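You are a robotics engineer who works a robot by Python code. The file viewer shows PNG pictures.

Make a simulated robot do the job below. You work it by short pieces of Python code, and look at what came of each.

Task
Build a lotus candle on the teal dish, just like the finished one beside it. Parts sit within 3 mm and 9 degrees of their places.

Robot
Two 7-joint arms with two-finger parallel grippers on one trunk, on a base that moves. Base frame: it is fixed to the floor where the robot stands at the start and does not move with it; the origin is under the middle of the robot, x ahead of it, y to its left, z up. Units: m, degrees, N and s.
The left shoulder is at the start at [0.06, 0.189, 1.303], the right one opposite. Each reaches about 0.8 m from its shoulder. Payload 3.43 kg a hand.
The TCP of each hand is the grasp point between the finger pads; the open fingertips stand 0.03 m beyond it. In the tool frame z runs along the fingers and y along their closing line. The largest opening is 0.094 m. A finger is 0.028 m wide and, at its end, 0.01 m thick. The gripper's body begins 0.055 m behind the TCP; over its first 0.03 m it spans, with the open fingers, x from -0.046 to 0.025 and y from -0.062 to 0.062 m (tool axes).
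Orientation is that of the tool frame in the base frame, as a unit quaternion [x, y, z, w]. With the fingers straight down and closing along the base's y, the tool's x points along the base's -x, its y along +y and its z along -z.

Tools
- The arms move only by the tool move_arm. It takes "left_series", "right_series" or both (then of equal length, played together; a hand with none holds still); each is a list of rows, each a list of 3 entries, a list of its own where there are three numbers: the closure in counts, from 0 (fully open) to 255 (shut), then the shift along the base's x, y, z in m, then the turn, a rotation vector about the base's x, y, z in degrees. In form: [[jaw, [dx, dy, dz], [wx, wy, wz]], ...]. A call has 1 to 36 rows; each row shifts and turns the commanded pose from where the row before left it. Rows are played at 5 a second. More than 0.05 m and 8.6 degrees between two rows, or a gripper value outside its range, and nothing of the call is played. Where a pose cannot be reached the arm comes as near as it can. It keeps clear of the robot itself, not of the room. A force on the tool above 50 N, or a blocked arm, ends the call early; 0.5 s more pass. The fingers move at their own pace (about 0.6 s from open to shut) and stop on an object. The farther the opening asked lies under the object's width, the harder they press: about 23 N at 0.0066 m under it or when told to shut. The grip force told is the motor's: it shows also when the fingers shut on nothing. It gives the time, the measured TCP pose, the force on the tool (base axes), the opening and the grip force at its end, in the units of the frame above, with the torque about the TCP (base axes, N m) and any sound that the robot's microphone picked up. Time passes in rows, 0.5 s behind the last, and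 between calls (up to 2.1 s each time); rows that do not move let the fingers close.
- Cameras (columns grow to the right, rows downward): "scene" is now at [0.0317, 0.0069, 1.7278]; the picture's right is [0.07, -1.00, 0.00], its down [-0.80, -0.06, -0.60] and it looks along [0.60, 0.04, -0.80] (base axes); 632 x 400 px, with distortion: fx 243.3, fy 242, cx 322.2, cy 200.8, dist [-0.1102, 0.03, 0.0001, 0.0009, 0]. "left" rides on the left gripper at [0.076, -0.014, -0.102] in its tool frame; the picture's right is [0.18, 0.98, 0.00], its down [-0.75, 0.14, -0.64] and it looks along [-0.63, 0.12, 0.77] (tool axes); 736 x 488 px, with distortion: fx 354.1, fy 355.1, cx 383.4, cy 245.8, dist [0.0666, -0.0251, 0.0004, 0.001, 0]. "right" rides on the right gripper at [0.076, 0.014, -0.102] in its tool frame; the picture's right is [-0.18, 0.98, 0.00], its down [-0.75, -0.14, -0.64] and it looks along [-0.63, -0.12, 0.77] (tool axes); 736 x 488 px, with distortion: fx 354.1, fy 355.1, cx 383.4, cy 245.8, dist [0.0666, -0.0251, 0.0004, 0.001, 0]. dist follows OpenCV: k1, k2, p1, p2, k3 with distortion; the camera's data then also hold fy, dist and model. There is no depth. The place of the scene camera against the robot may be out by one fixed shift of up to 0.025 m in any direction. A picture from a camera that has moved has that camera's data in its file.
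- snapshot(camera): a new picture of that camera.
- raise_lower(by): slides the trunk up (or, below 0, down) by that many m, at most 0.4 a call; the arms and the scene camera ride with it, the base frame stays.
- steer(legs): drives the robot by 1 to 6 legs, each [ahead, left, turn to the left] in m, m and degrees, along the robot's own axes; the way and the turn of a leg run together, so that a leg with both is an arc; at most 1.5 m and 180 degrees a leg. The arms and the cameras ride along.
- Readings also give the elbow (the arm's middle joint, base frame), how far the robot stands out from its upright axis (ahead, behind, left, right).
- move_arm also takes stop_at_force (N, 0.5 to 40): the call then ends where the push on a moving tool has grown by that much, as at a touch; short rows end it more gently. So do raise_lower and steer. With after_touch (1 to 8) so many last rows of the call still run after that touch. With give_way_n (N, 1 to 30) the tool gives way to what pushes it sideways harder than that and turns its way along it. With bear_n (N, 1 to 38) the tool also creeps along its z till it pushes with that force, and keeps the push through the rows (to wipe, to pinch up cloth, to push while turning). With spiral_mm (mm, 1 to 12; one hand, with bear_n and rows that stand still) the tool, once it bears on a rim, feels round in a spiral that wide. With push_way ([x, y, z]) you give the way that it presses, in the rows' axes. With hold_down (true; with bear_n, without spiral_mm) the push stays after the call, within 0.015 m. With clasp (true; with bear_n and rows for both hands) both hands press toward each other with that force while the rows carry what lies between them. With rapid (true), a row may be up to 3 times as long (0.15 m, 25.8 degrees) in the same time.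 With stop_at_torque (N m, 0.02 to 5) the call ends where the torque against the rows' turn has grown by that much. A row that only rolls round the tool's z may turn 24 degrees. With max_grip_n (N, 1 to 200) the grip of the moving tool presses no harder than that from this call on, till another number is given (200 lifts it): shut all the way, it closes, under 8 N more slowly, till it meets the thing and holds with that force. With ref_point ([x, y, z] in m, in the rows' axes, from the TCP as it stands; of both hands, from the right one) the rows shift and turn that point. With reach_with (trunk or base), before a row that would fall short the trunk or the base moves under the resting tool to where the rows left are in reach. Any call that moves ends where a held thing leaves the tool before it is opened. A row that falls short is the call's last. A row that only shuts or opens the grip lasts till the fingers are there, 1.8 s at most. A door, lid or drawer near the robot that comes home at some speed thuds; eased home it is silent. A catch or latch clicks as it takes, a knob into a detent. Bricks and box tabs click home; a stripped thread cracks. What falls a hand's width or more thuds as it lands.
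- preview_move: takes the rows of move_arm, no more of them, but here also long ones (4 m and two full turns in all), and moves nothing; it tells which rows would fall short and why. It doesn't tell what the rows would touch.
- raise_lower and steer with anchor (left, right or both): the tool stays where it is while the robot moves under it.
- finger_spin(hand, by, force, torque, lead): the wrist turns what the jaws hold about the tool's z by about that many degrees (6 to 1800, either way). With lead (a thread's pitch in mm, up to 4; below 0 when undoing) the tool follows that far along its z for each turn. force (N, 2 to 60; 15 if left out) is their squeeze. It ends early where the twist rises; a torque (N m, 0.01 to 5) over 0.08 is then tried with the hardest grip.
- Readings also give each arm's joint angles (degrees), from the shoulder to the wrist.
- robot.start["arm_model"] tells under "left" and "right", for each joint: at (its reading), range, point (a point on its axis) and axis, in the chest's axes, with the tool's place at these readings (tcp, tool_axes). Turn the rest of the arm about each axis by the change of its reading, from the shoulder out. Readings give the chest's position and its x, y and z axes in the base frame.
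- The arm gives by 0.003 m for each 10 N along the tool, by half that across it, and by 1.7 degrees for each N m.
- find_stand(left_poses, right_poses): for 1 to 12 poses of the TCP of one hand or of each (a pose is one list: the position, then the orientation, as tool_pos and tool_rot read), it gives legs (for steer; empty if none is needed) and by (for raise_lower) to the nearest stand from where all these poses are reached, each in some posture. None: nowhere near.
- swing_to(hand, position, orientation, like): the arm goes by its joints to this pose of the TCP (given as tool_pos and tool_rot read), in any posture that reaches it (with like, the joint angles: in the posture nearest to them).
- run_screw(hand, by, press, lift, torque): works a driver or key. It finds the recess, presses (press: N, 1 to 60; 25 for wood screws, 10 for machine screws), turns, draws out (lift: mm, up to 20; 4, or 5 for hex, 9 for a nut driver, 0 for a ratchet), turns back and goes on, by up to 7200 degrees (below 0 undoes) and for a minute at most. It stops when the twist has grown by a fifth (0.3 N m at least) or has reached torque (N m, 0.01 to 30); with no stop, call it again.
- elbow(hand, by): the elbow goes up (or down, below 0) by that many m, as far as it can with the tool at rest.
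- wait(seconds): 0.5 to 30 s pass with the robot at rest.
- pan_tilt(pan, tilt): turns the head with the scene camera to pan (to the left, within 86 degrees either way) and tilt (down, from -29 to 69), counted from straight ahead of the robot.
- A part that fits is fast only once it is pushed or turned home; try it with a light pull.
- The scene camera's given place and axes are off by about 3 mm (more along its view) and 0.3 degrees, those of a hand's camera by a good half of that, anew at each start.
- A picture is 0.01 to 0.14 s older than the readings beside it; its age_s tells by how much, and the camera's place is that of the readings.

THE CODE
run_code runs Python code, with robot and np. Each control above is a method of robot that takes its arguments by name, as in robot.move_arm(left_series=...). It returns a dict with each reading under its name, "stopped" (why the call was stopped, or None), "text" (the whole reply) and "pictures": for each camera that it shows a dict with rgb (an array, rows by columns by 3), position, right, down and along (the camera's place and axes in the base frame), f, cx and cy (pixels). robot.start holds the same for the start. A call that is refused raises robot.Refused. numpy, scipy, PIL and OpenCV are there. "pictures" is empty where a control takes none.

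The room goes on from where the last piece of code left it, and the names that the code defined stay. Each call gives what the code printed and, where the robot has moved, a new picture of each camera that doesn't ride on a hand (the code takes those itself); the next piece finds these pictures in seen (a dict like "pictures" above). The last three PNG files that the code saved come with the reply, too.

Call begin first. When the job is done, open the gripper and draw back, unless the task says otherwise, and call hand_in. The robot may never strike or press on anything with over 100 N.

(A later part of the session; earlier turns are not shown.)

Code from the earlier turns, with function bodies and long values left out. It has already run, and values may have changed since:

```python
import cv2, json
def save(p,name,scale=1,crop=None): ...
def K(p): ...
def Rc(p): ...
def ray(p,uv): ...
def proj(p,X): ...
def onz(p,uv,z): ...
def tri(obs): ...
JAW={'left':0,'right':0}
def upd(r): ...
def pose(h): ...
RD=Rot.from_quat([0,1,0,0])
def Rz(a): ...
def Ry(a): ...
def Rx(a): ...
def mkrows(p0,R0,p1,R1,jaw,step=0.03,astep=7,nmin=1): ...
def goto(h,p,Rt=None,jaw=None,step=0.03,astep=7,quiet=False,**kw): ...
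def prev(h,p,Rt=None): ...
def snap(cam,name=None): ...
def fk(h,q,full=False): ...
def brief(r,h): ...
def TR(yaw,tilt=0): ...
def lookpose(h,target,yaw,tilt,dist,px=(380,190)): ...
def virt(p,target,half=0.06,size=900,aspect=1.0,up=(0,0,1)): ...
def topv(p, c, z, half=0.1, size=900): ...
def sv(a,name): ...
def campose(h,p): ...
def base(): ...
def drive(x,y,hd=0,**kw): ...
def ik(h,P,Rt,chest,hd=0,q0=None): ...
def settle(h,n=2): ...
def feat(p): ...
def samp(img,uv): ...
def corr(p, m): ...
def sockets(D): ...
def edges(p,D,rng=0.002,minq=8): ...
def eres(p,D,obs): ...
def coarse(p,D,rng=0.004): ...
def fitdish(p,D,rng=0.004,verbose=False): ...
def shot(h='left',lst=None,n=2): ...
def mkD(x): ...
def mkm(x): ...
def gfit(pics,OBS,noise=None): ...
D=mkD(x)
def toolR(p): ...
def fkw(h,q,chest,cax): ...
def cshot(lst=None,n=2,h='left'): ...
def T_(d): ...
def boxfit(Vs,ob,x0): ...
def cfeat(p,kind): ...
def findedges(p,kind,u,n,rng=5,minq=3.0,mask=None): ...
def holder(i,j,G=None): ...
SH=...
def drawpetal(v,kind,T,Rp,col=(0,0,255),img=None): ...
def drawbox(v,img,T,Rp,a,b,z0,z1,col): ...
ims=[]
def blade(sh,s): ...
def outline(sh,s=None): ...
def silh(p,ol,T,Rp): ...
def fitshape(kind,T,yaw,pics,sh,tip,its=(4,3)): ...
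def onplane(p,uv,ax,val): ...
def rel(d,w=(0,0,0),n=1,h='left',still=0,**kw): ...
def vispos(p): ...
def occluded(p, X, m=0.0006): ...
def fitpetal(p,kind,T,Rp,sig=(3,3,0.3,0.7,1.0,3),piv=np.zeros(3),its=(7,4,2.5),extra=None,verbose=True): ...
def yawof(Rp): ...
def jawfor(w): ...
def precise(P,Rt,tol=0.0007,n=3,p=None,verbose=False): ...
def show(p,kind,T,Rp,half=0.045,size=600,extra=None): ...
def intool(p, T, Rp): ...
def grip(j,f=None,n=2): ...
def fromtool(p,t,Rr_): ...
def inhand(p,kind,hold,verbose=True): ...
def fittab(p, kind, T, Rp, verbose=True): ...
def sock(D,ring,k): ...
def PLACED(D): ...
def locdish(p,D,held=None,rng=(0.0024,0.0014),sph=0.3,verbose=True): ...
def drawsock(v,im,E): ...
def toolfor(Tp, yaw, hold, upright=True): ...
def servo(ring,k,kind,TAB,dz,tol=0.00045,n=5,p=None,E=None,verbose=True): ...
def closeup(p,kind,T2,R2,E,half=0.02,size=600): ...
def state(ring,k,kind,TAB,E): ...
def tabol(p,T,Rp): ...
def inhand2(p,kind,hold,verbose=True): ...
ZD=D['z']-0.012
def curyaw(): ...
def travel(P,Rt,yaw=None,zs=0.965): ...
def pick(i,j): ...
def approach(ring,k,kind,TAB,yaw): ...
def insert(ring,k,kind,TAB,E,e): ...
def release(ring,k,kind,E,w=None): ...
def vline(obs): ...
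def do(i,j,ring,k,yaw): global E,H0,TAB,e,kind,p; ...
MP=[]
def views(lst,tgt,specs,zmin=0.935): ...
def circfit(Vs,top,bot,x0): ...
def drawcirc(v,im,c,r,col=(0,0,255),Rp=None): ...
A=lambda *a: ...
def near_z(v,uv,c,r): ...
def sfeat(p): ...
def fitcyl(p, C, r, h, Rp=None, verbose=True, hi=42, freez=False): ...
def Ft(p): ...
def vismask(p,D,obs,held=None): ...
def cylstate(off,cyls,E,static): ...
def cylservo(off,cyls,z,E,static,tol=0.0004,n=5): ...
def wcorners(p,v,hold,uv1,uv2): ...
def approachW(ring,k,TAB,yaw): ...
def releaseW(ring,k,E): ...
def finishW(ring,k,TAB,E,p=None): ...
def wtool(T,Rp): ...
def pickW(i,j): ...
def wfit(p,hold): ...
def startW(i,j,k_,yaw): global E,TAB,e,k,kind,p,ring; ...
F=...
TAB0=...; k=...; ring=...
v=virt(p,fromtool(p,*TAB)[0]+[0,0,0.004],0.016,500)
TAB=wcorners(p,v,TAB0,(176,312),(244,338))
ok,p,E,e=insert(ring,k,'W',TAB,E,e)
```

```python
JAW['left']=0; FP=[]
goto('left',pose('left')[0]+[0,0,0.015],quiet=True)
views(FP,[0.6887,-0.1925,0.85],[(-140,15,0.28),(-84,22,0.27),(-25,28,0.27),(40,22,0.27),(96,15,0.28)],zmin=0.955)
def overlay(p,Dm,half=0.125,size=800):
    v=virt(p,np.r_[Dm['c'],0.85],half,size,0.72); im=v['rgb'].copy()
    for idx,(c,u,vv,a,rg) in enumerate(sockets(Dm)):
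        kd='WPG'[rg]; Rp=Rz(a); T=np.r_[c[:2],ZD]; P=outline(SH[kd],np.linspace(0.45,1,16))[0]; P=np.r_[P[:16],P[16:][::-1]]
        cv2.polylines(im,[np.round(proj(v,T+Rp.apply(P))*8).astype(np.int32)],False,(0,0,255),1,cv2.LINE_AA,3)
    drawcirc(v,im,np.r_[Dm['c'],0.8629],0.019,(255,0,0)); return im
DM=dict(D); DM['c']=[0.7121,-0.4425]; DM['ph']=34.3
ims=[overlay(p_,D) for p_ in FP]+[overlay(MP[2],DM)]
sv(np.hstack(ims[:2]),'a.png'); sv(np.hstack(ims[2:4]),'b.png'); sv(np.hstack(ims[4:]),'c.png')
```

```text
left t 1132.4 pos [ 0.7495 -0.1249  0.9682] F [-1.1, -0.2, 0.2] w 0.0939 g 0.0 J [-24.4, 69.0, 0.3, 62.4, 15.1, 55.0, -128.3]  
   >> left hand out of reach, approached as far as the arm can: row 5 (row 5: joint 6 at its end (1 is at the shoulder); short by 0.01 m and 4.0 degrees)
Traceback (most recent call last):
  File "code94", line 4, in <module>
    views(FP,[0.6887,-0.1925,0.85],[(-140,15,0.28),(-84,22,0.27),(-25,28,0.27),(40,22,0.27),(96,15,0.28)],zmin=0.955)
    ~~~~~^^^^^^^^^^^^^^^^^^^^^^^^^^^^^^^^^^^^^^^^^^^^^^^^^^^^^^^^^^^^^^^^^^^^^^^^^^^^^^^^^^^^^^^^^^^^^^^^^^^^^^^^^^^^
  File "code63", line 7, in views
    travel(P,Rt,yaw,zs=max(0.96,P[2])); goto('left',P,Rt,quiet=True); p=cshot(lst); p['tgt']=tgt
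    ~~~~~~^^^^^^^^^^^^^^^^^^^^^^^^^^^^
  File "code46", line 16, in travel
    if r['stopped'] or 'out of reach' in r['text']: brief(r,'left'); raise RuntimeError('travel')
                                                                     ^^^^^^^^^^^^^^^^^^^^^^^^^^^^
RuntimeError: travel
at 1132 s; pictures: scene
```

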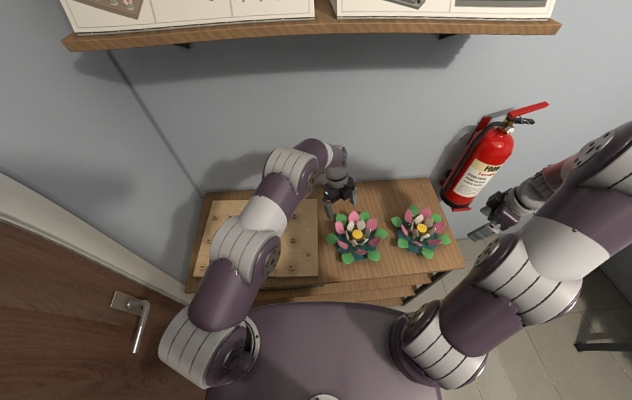

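```python
cshot(FP)
views(FP,[0.6887,-0.1925,0.85],[(-84,20,0.27),(-25,28,0.27),(25,22,0.27),(60,10,0.28)],zmin=0.955)
def overlay(p,Dm,half=0.125,size=800):
    v=virt(p,np.r_[Dm['c'],0.85],half,size,0.8); im=v['rgb'].copy()
    for idx,(c,u,vv,a,rg) in enumerate(sockets(Dm)):
        kd='WPG'[rg]; Rp=Rz(a); T=np.r_[c[:2],ZD]; P=outline(SH[kd],np.linspace(0.45,1,16))[0]; P=np.r_[P[:16],P[16:][::-1]]
        cv2.polylines(im,[np.round(proj(v,T+Rp.apply(P))*8).astype(np.int32)],False,(0,0,255),1,cv2.LINE_AA,3)
    drawcirc(v,im,np.r_[Dm['c'],0.8629],0.019,(255,0,0)); return im
DM=dict(D); DM['c']=[0.7121,-0.4425]; DM['ph']=34.3
ims=[overlay(p_,D) for p_ in FP]+[overlay(MP[2],DM)]
sv(np.hstack(ims[:2]),'a.png'); sv(np.hstack(ims[2:4]),'b.png'); sv(np.hstack(ims[4:]),'c.png')
```

```text
left t 1135.1 pos [ 0.6731 -0.092   0.9588] F [0.2, 0.1, -0.4] w 0.0939 g 0.0 J [-22.1, 43.4, 21.4, 94.7, 59.6, 20.4, -118.2]  
left t 1138.8 pos [ 0.5835 -0.149   0.9626] F [0.5, 0.0, -0.2] w 0.0939 g 0.0 J [-50.1, -5.0, 96.5, 59.1, 106.3, -12.2, -84.4]  
left t 1142.6 pos [ 0.5965 -0.2402  0.9601] F [0.6, 0.2, 0.0] w 0.0939 g 0.1 J [-60.1, 39.4, 48.2, 53.3, 146.3, -41.9, -68.6]  
left t 1145.5 pos [ 0.6348 -0.2645  0.9751] F [-0.9, 1.5, -1.6] w 0.0939 g 0.0 J [-54.3, 56.7, 24.8, 48.6, 164.1, -54.0, -64.3]  
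   >> left hand out of reach, approached as far as the arm can: row 4 (row 4: joint 5 at its end (1 is at the shoulder); short by 0.003 m and 2.0 degrees)
Traceback (most recent call last):
  File "code95", line 3, in <module>
    views(FP,[0.6887,-0.1925,0.85],[(-84,20,0.27),(-25,28,0.27),(25,22,0.27),(60,10,0.28)],zmin=0.955)
    ~~~~~^^^^^^^^^^^^^^^^^^^^^^^^^^^^^^^^^^^^^^^^^^^^^^^^^^^^^^^^^^^^^^^^^^^^^^^^^^^^^^^^^^^^^^^^^^^^^
  File "code63", line 7, in views
    travel(P,Rt,yaw,zs=max(0.96,P[2])); goto('left',P,Rt,quiet=True); p=cshot(lst); p['tgt']=tgt
    ~~~~~~^^^^^^^^^^^^^^^^^^^^^^^^^^^^
  File "code46", line 16, in travel
    if r['stopped'] or 'out of reach' in r['text']: brief(r,'left'); raise RuntimeError('travel')
                                                                     ^^^^^^^^^^^^^^^^^^^^^^^^^^^^
RuntimeError: travel
at 1145 s; pictures: scene
```

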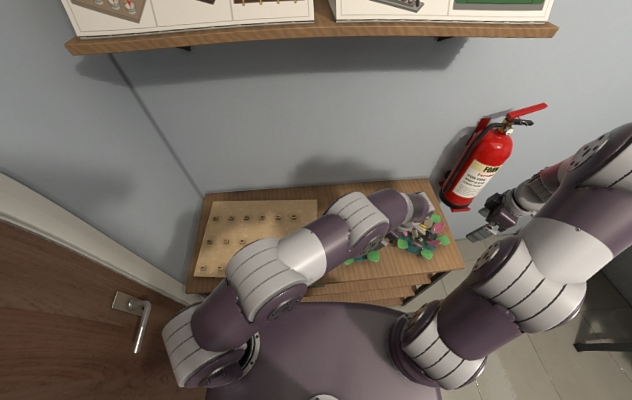

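```python
cshot(FP)
def overlay(p,Dm,half=0.125,size=800):
    v=virt(p,np.r_[Dm['c'],0.85],half,size,0.8); im=v['rgb'].copy()
    for idx,(c,u,vv,a,rg) in enumerate(sockets(Dm)):
        kd='WPG'[rg]; Rp=Rz(a); T=np.r_[c[:2],ZD]; P=outline(SH[kd],np.linspace(0.45,1,16))[0]; P=np.r_[P[:16],P[16:][::-1]]
        cv2.polylines(im,[np.round(proj(v,T+Rp.apply(P))*8).astype(np.int32)],False,(0,0,255),1,cv2.LINE_AA,3)
    drawcirc(v,im,np.r_[Dm['c'],0.8629],0.019,(255,0,0)); return im
DM=dict(D); DM['c']=[0.7121,-0.4425]; DM['ph']=34.3
ims=[overlay(p_,D) for p_ in FP]+[overlay(MP[2],DM)]
sv(np.hstack(ims[:2]),'a.png'); sv(np.hstack(ims[2:4]),'b.png'); sv(np.hstack(ims[4:]),'c.png')
```

```text
at 1146 s; pictures: scene, a.png, b.png, c.png
```

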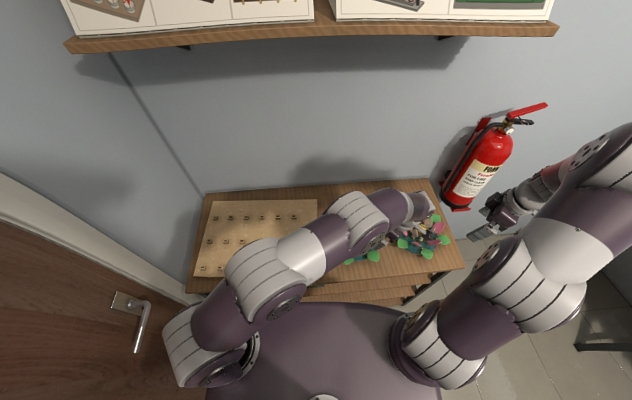

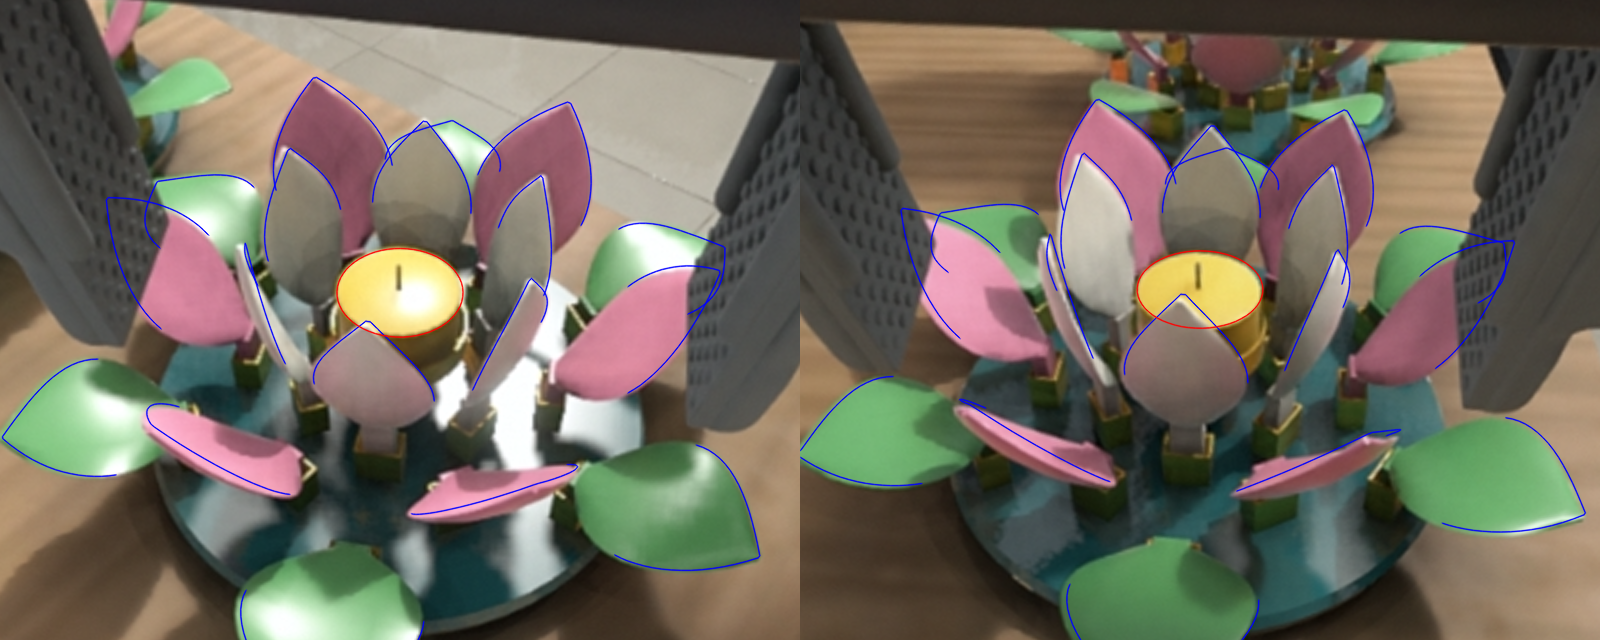

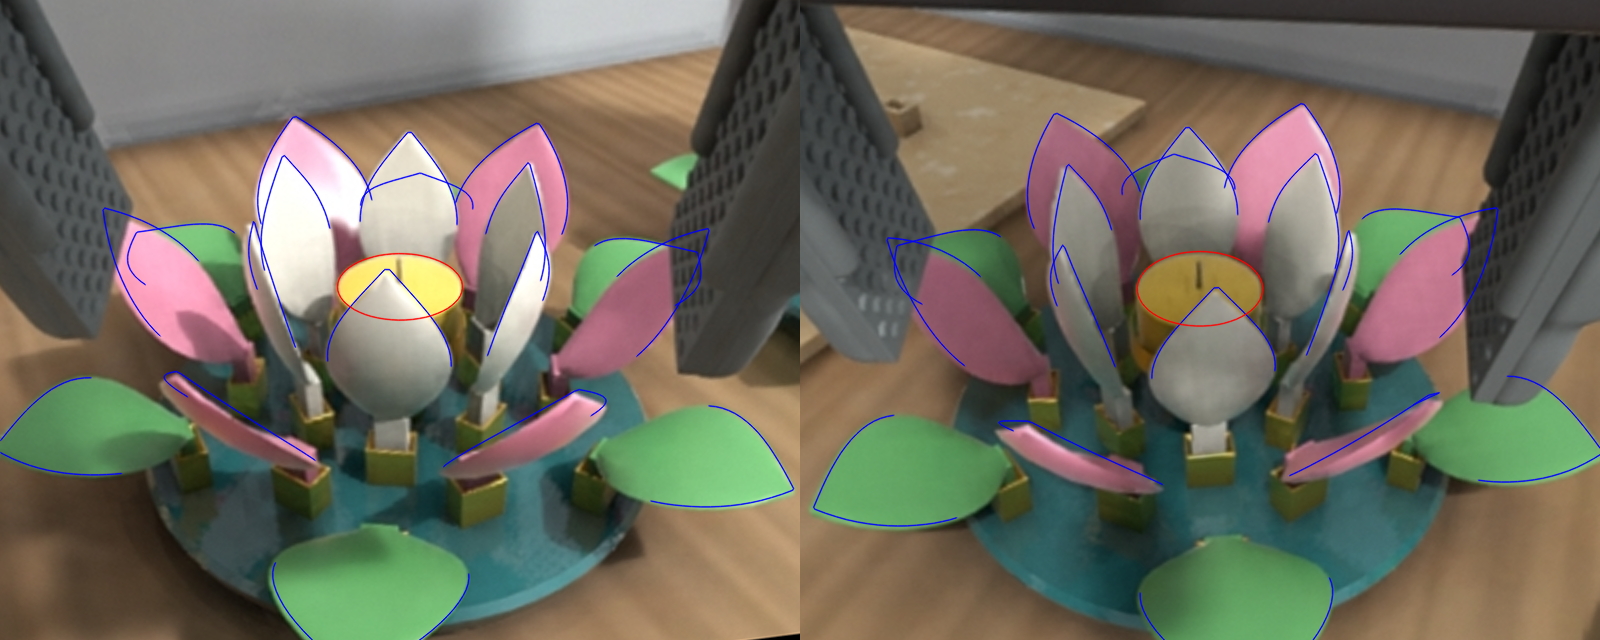

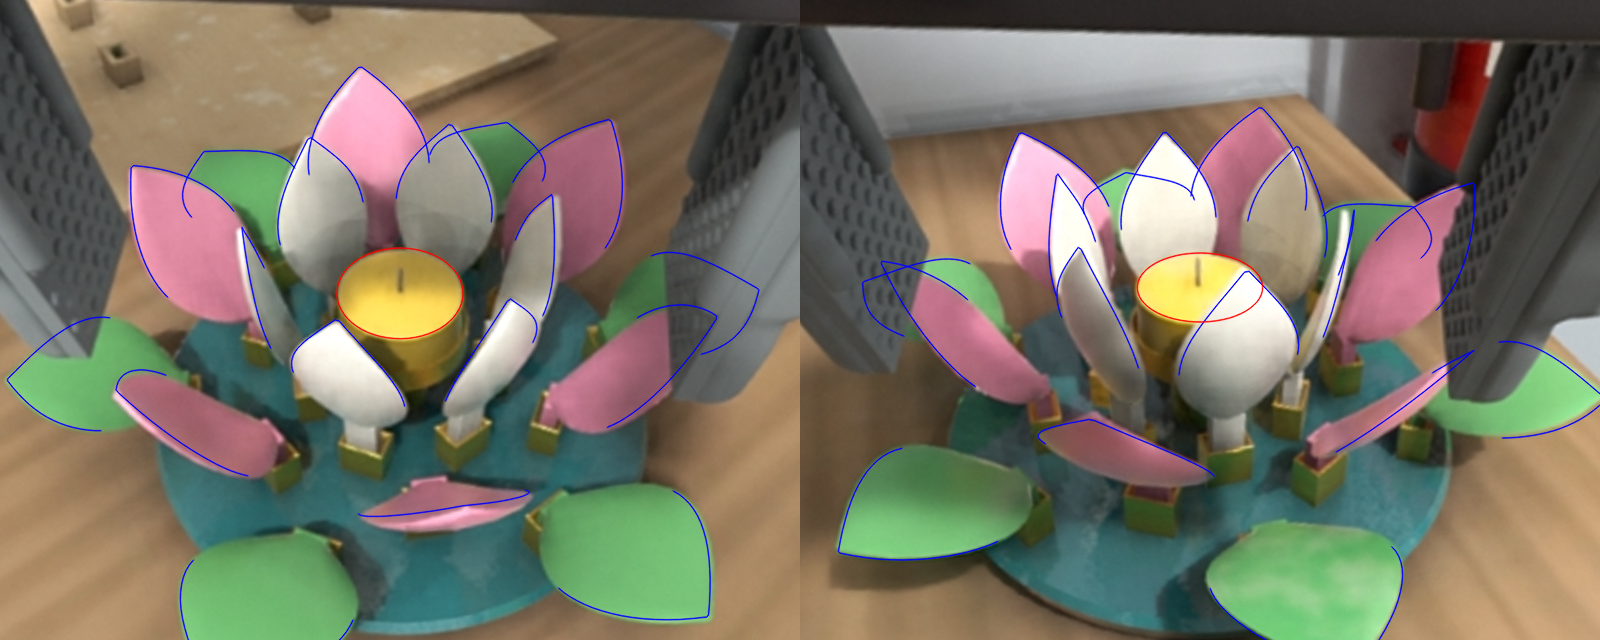

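```python
goto('left',pose('left')[0]+[-0.03,0.03,0.07],TR(35,18))
drive(0.06,-0.08)
P=np.array([0.42,0.08,1.08])
try:
    r=upd(robot.swing_to(hand='left',position=P.tolist(),orientation=RD.as_quat().tolist(),like=[0,20,20,110,0,30,0])); brief(r,'left')
except robot.Refused as ex: print(ex)
r=upd(robot.wait(seconds=2)); print(r['left_grip_width'],r['right_grip_width'],r['right_tool_pos'])
s=snap('scene'); sv(virt(s,[0.69,-0.2,0.83],0.45,1300,0.5)['rgb'],'a.png')
```

```text
left t 1147.0 pos [ 0.6046 -0.2349  1.0452] F [0.1, 0.6, -0.9] w 0.0939 g 0.0 J [-57.3, 35.2, 32.2, 66.4, 156.1, -49.3, -71.2]  
base [0.0611, -0.0802, 0.0] chest [0.0595, -0.0837, 1.2452] 
left t 1152.1 pos [0.42   0.0807 1.0805] F [-0.6, 0.1, -0.8] w 0.0939 g 0.1 J [-5.3, 9.6, 27.6, 116.7, 0.1, 26.0, 5.0]  
0.0939 0.0941 [0.4197, -0.526, 1.1155]
at 1154 s; pictures: scene, a.png
```

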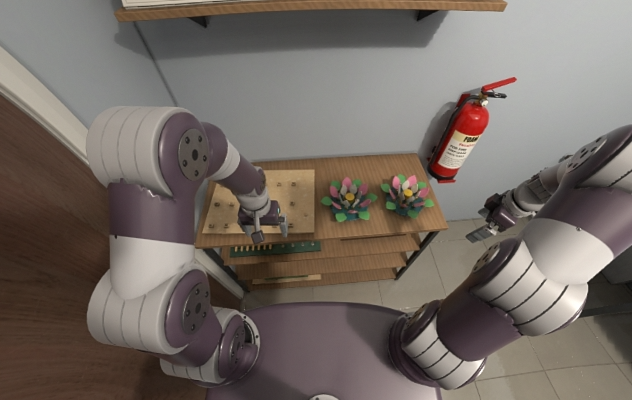

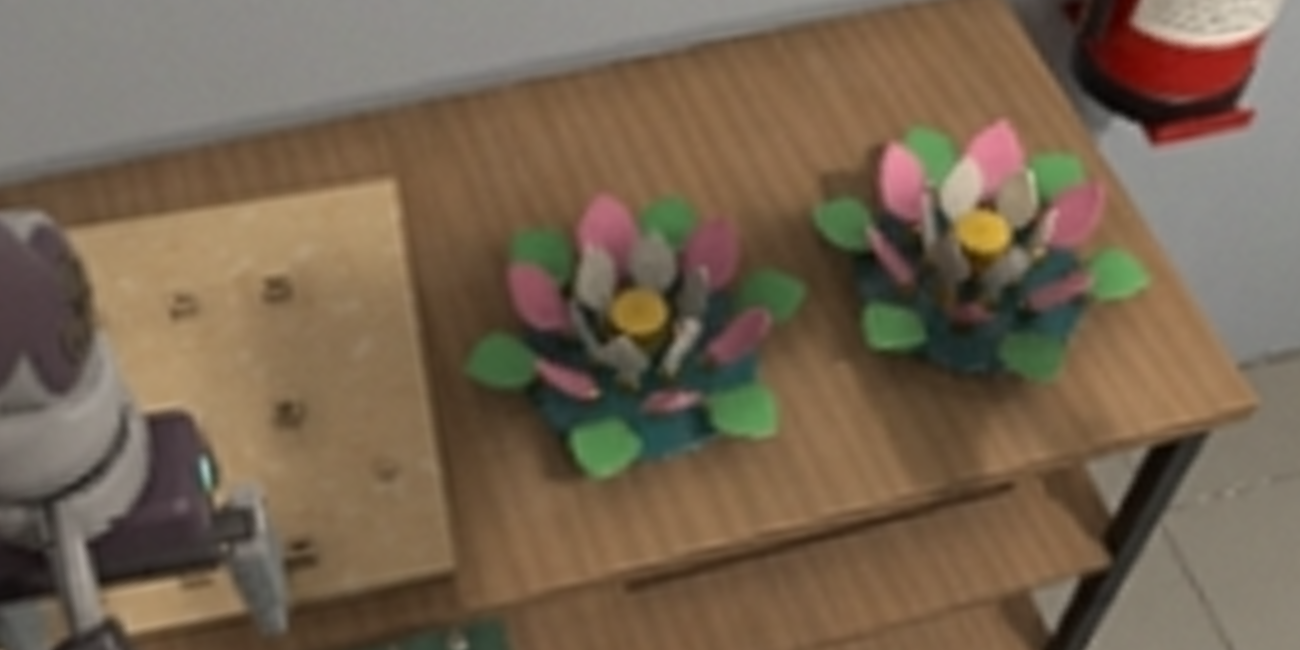

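Request:
hand_in()

```text
Handed in.
```

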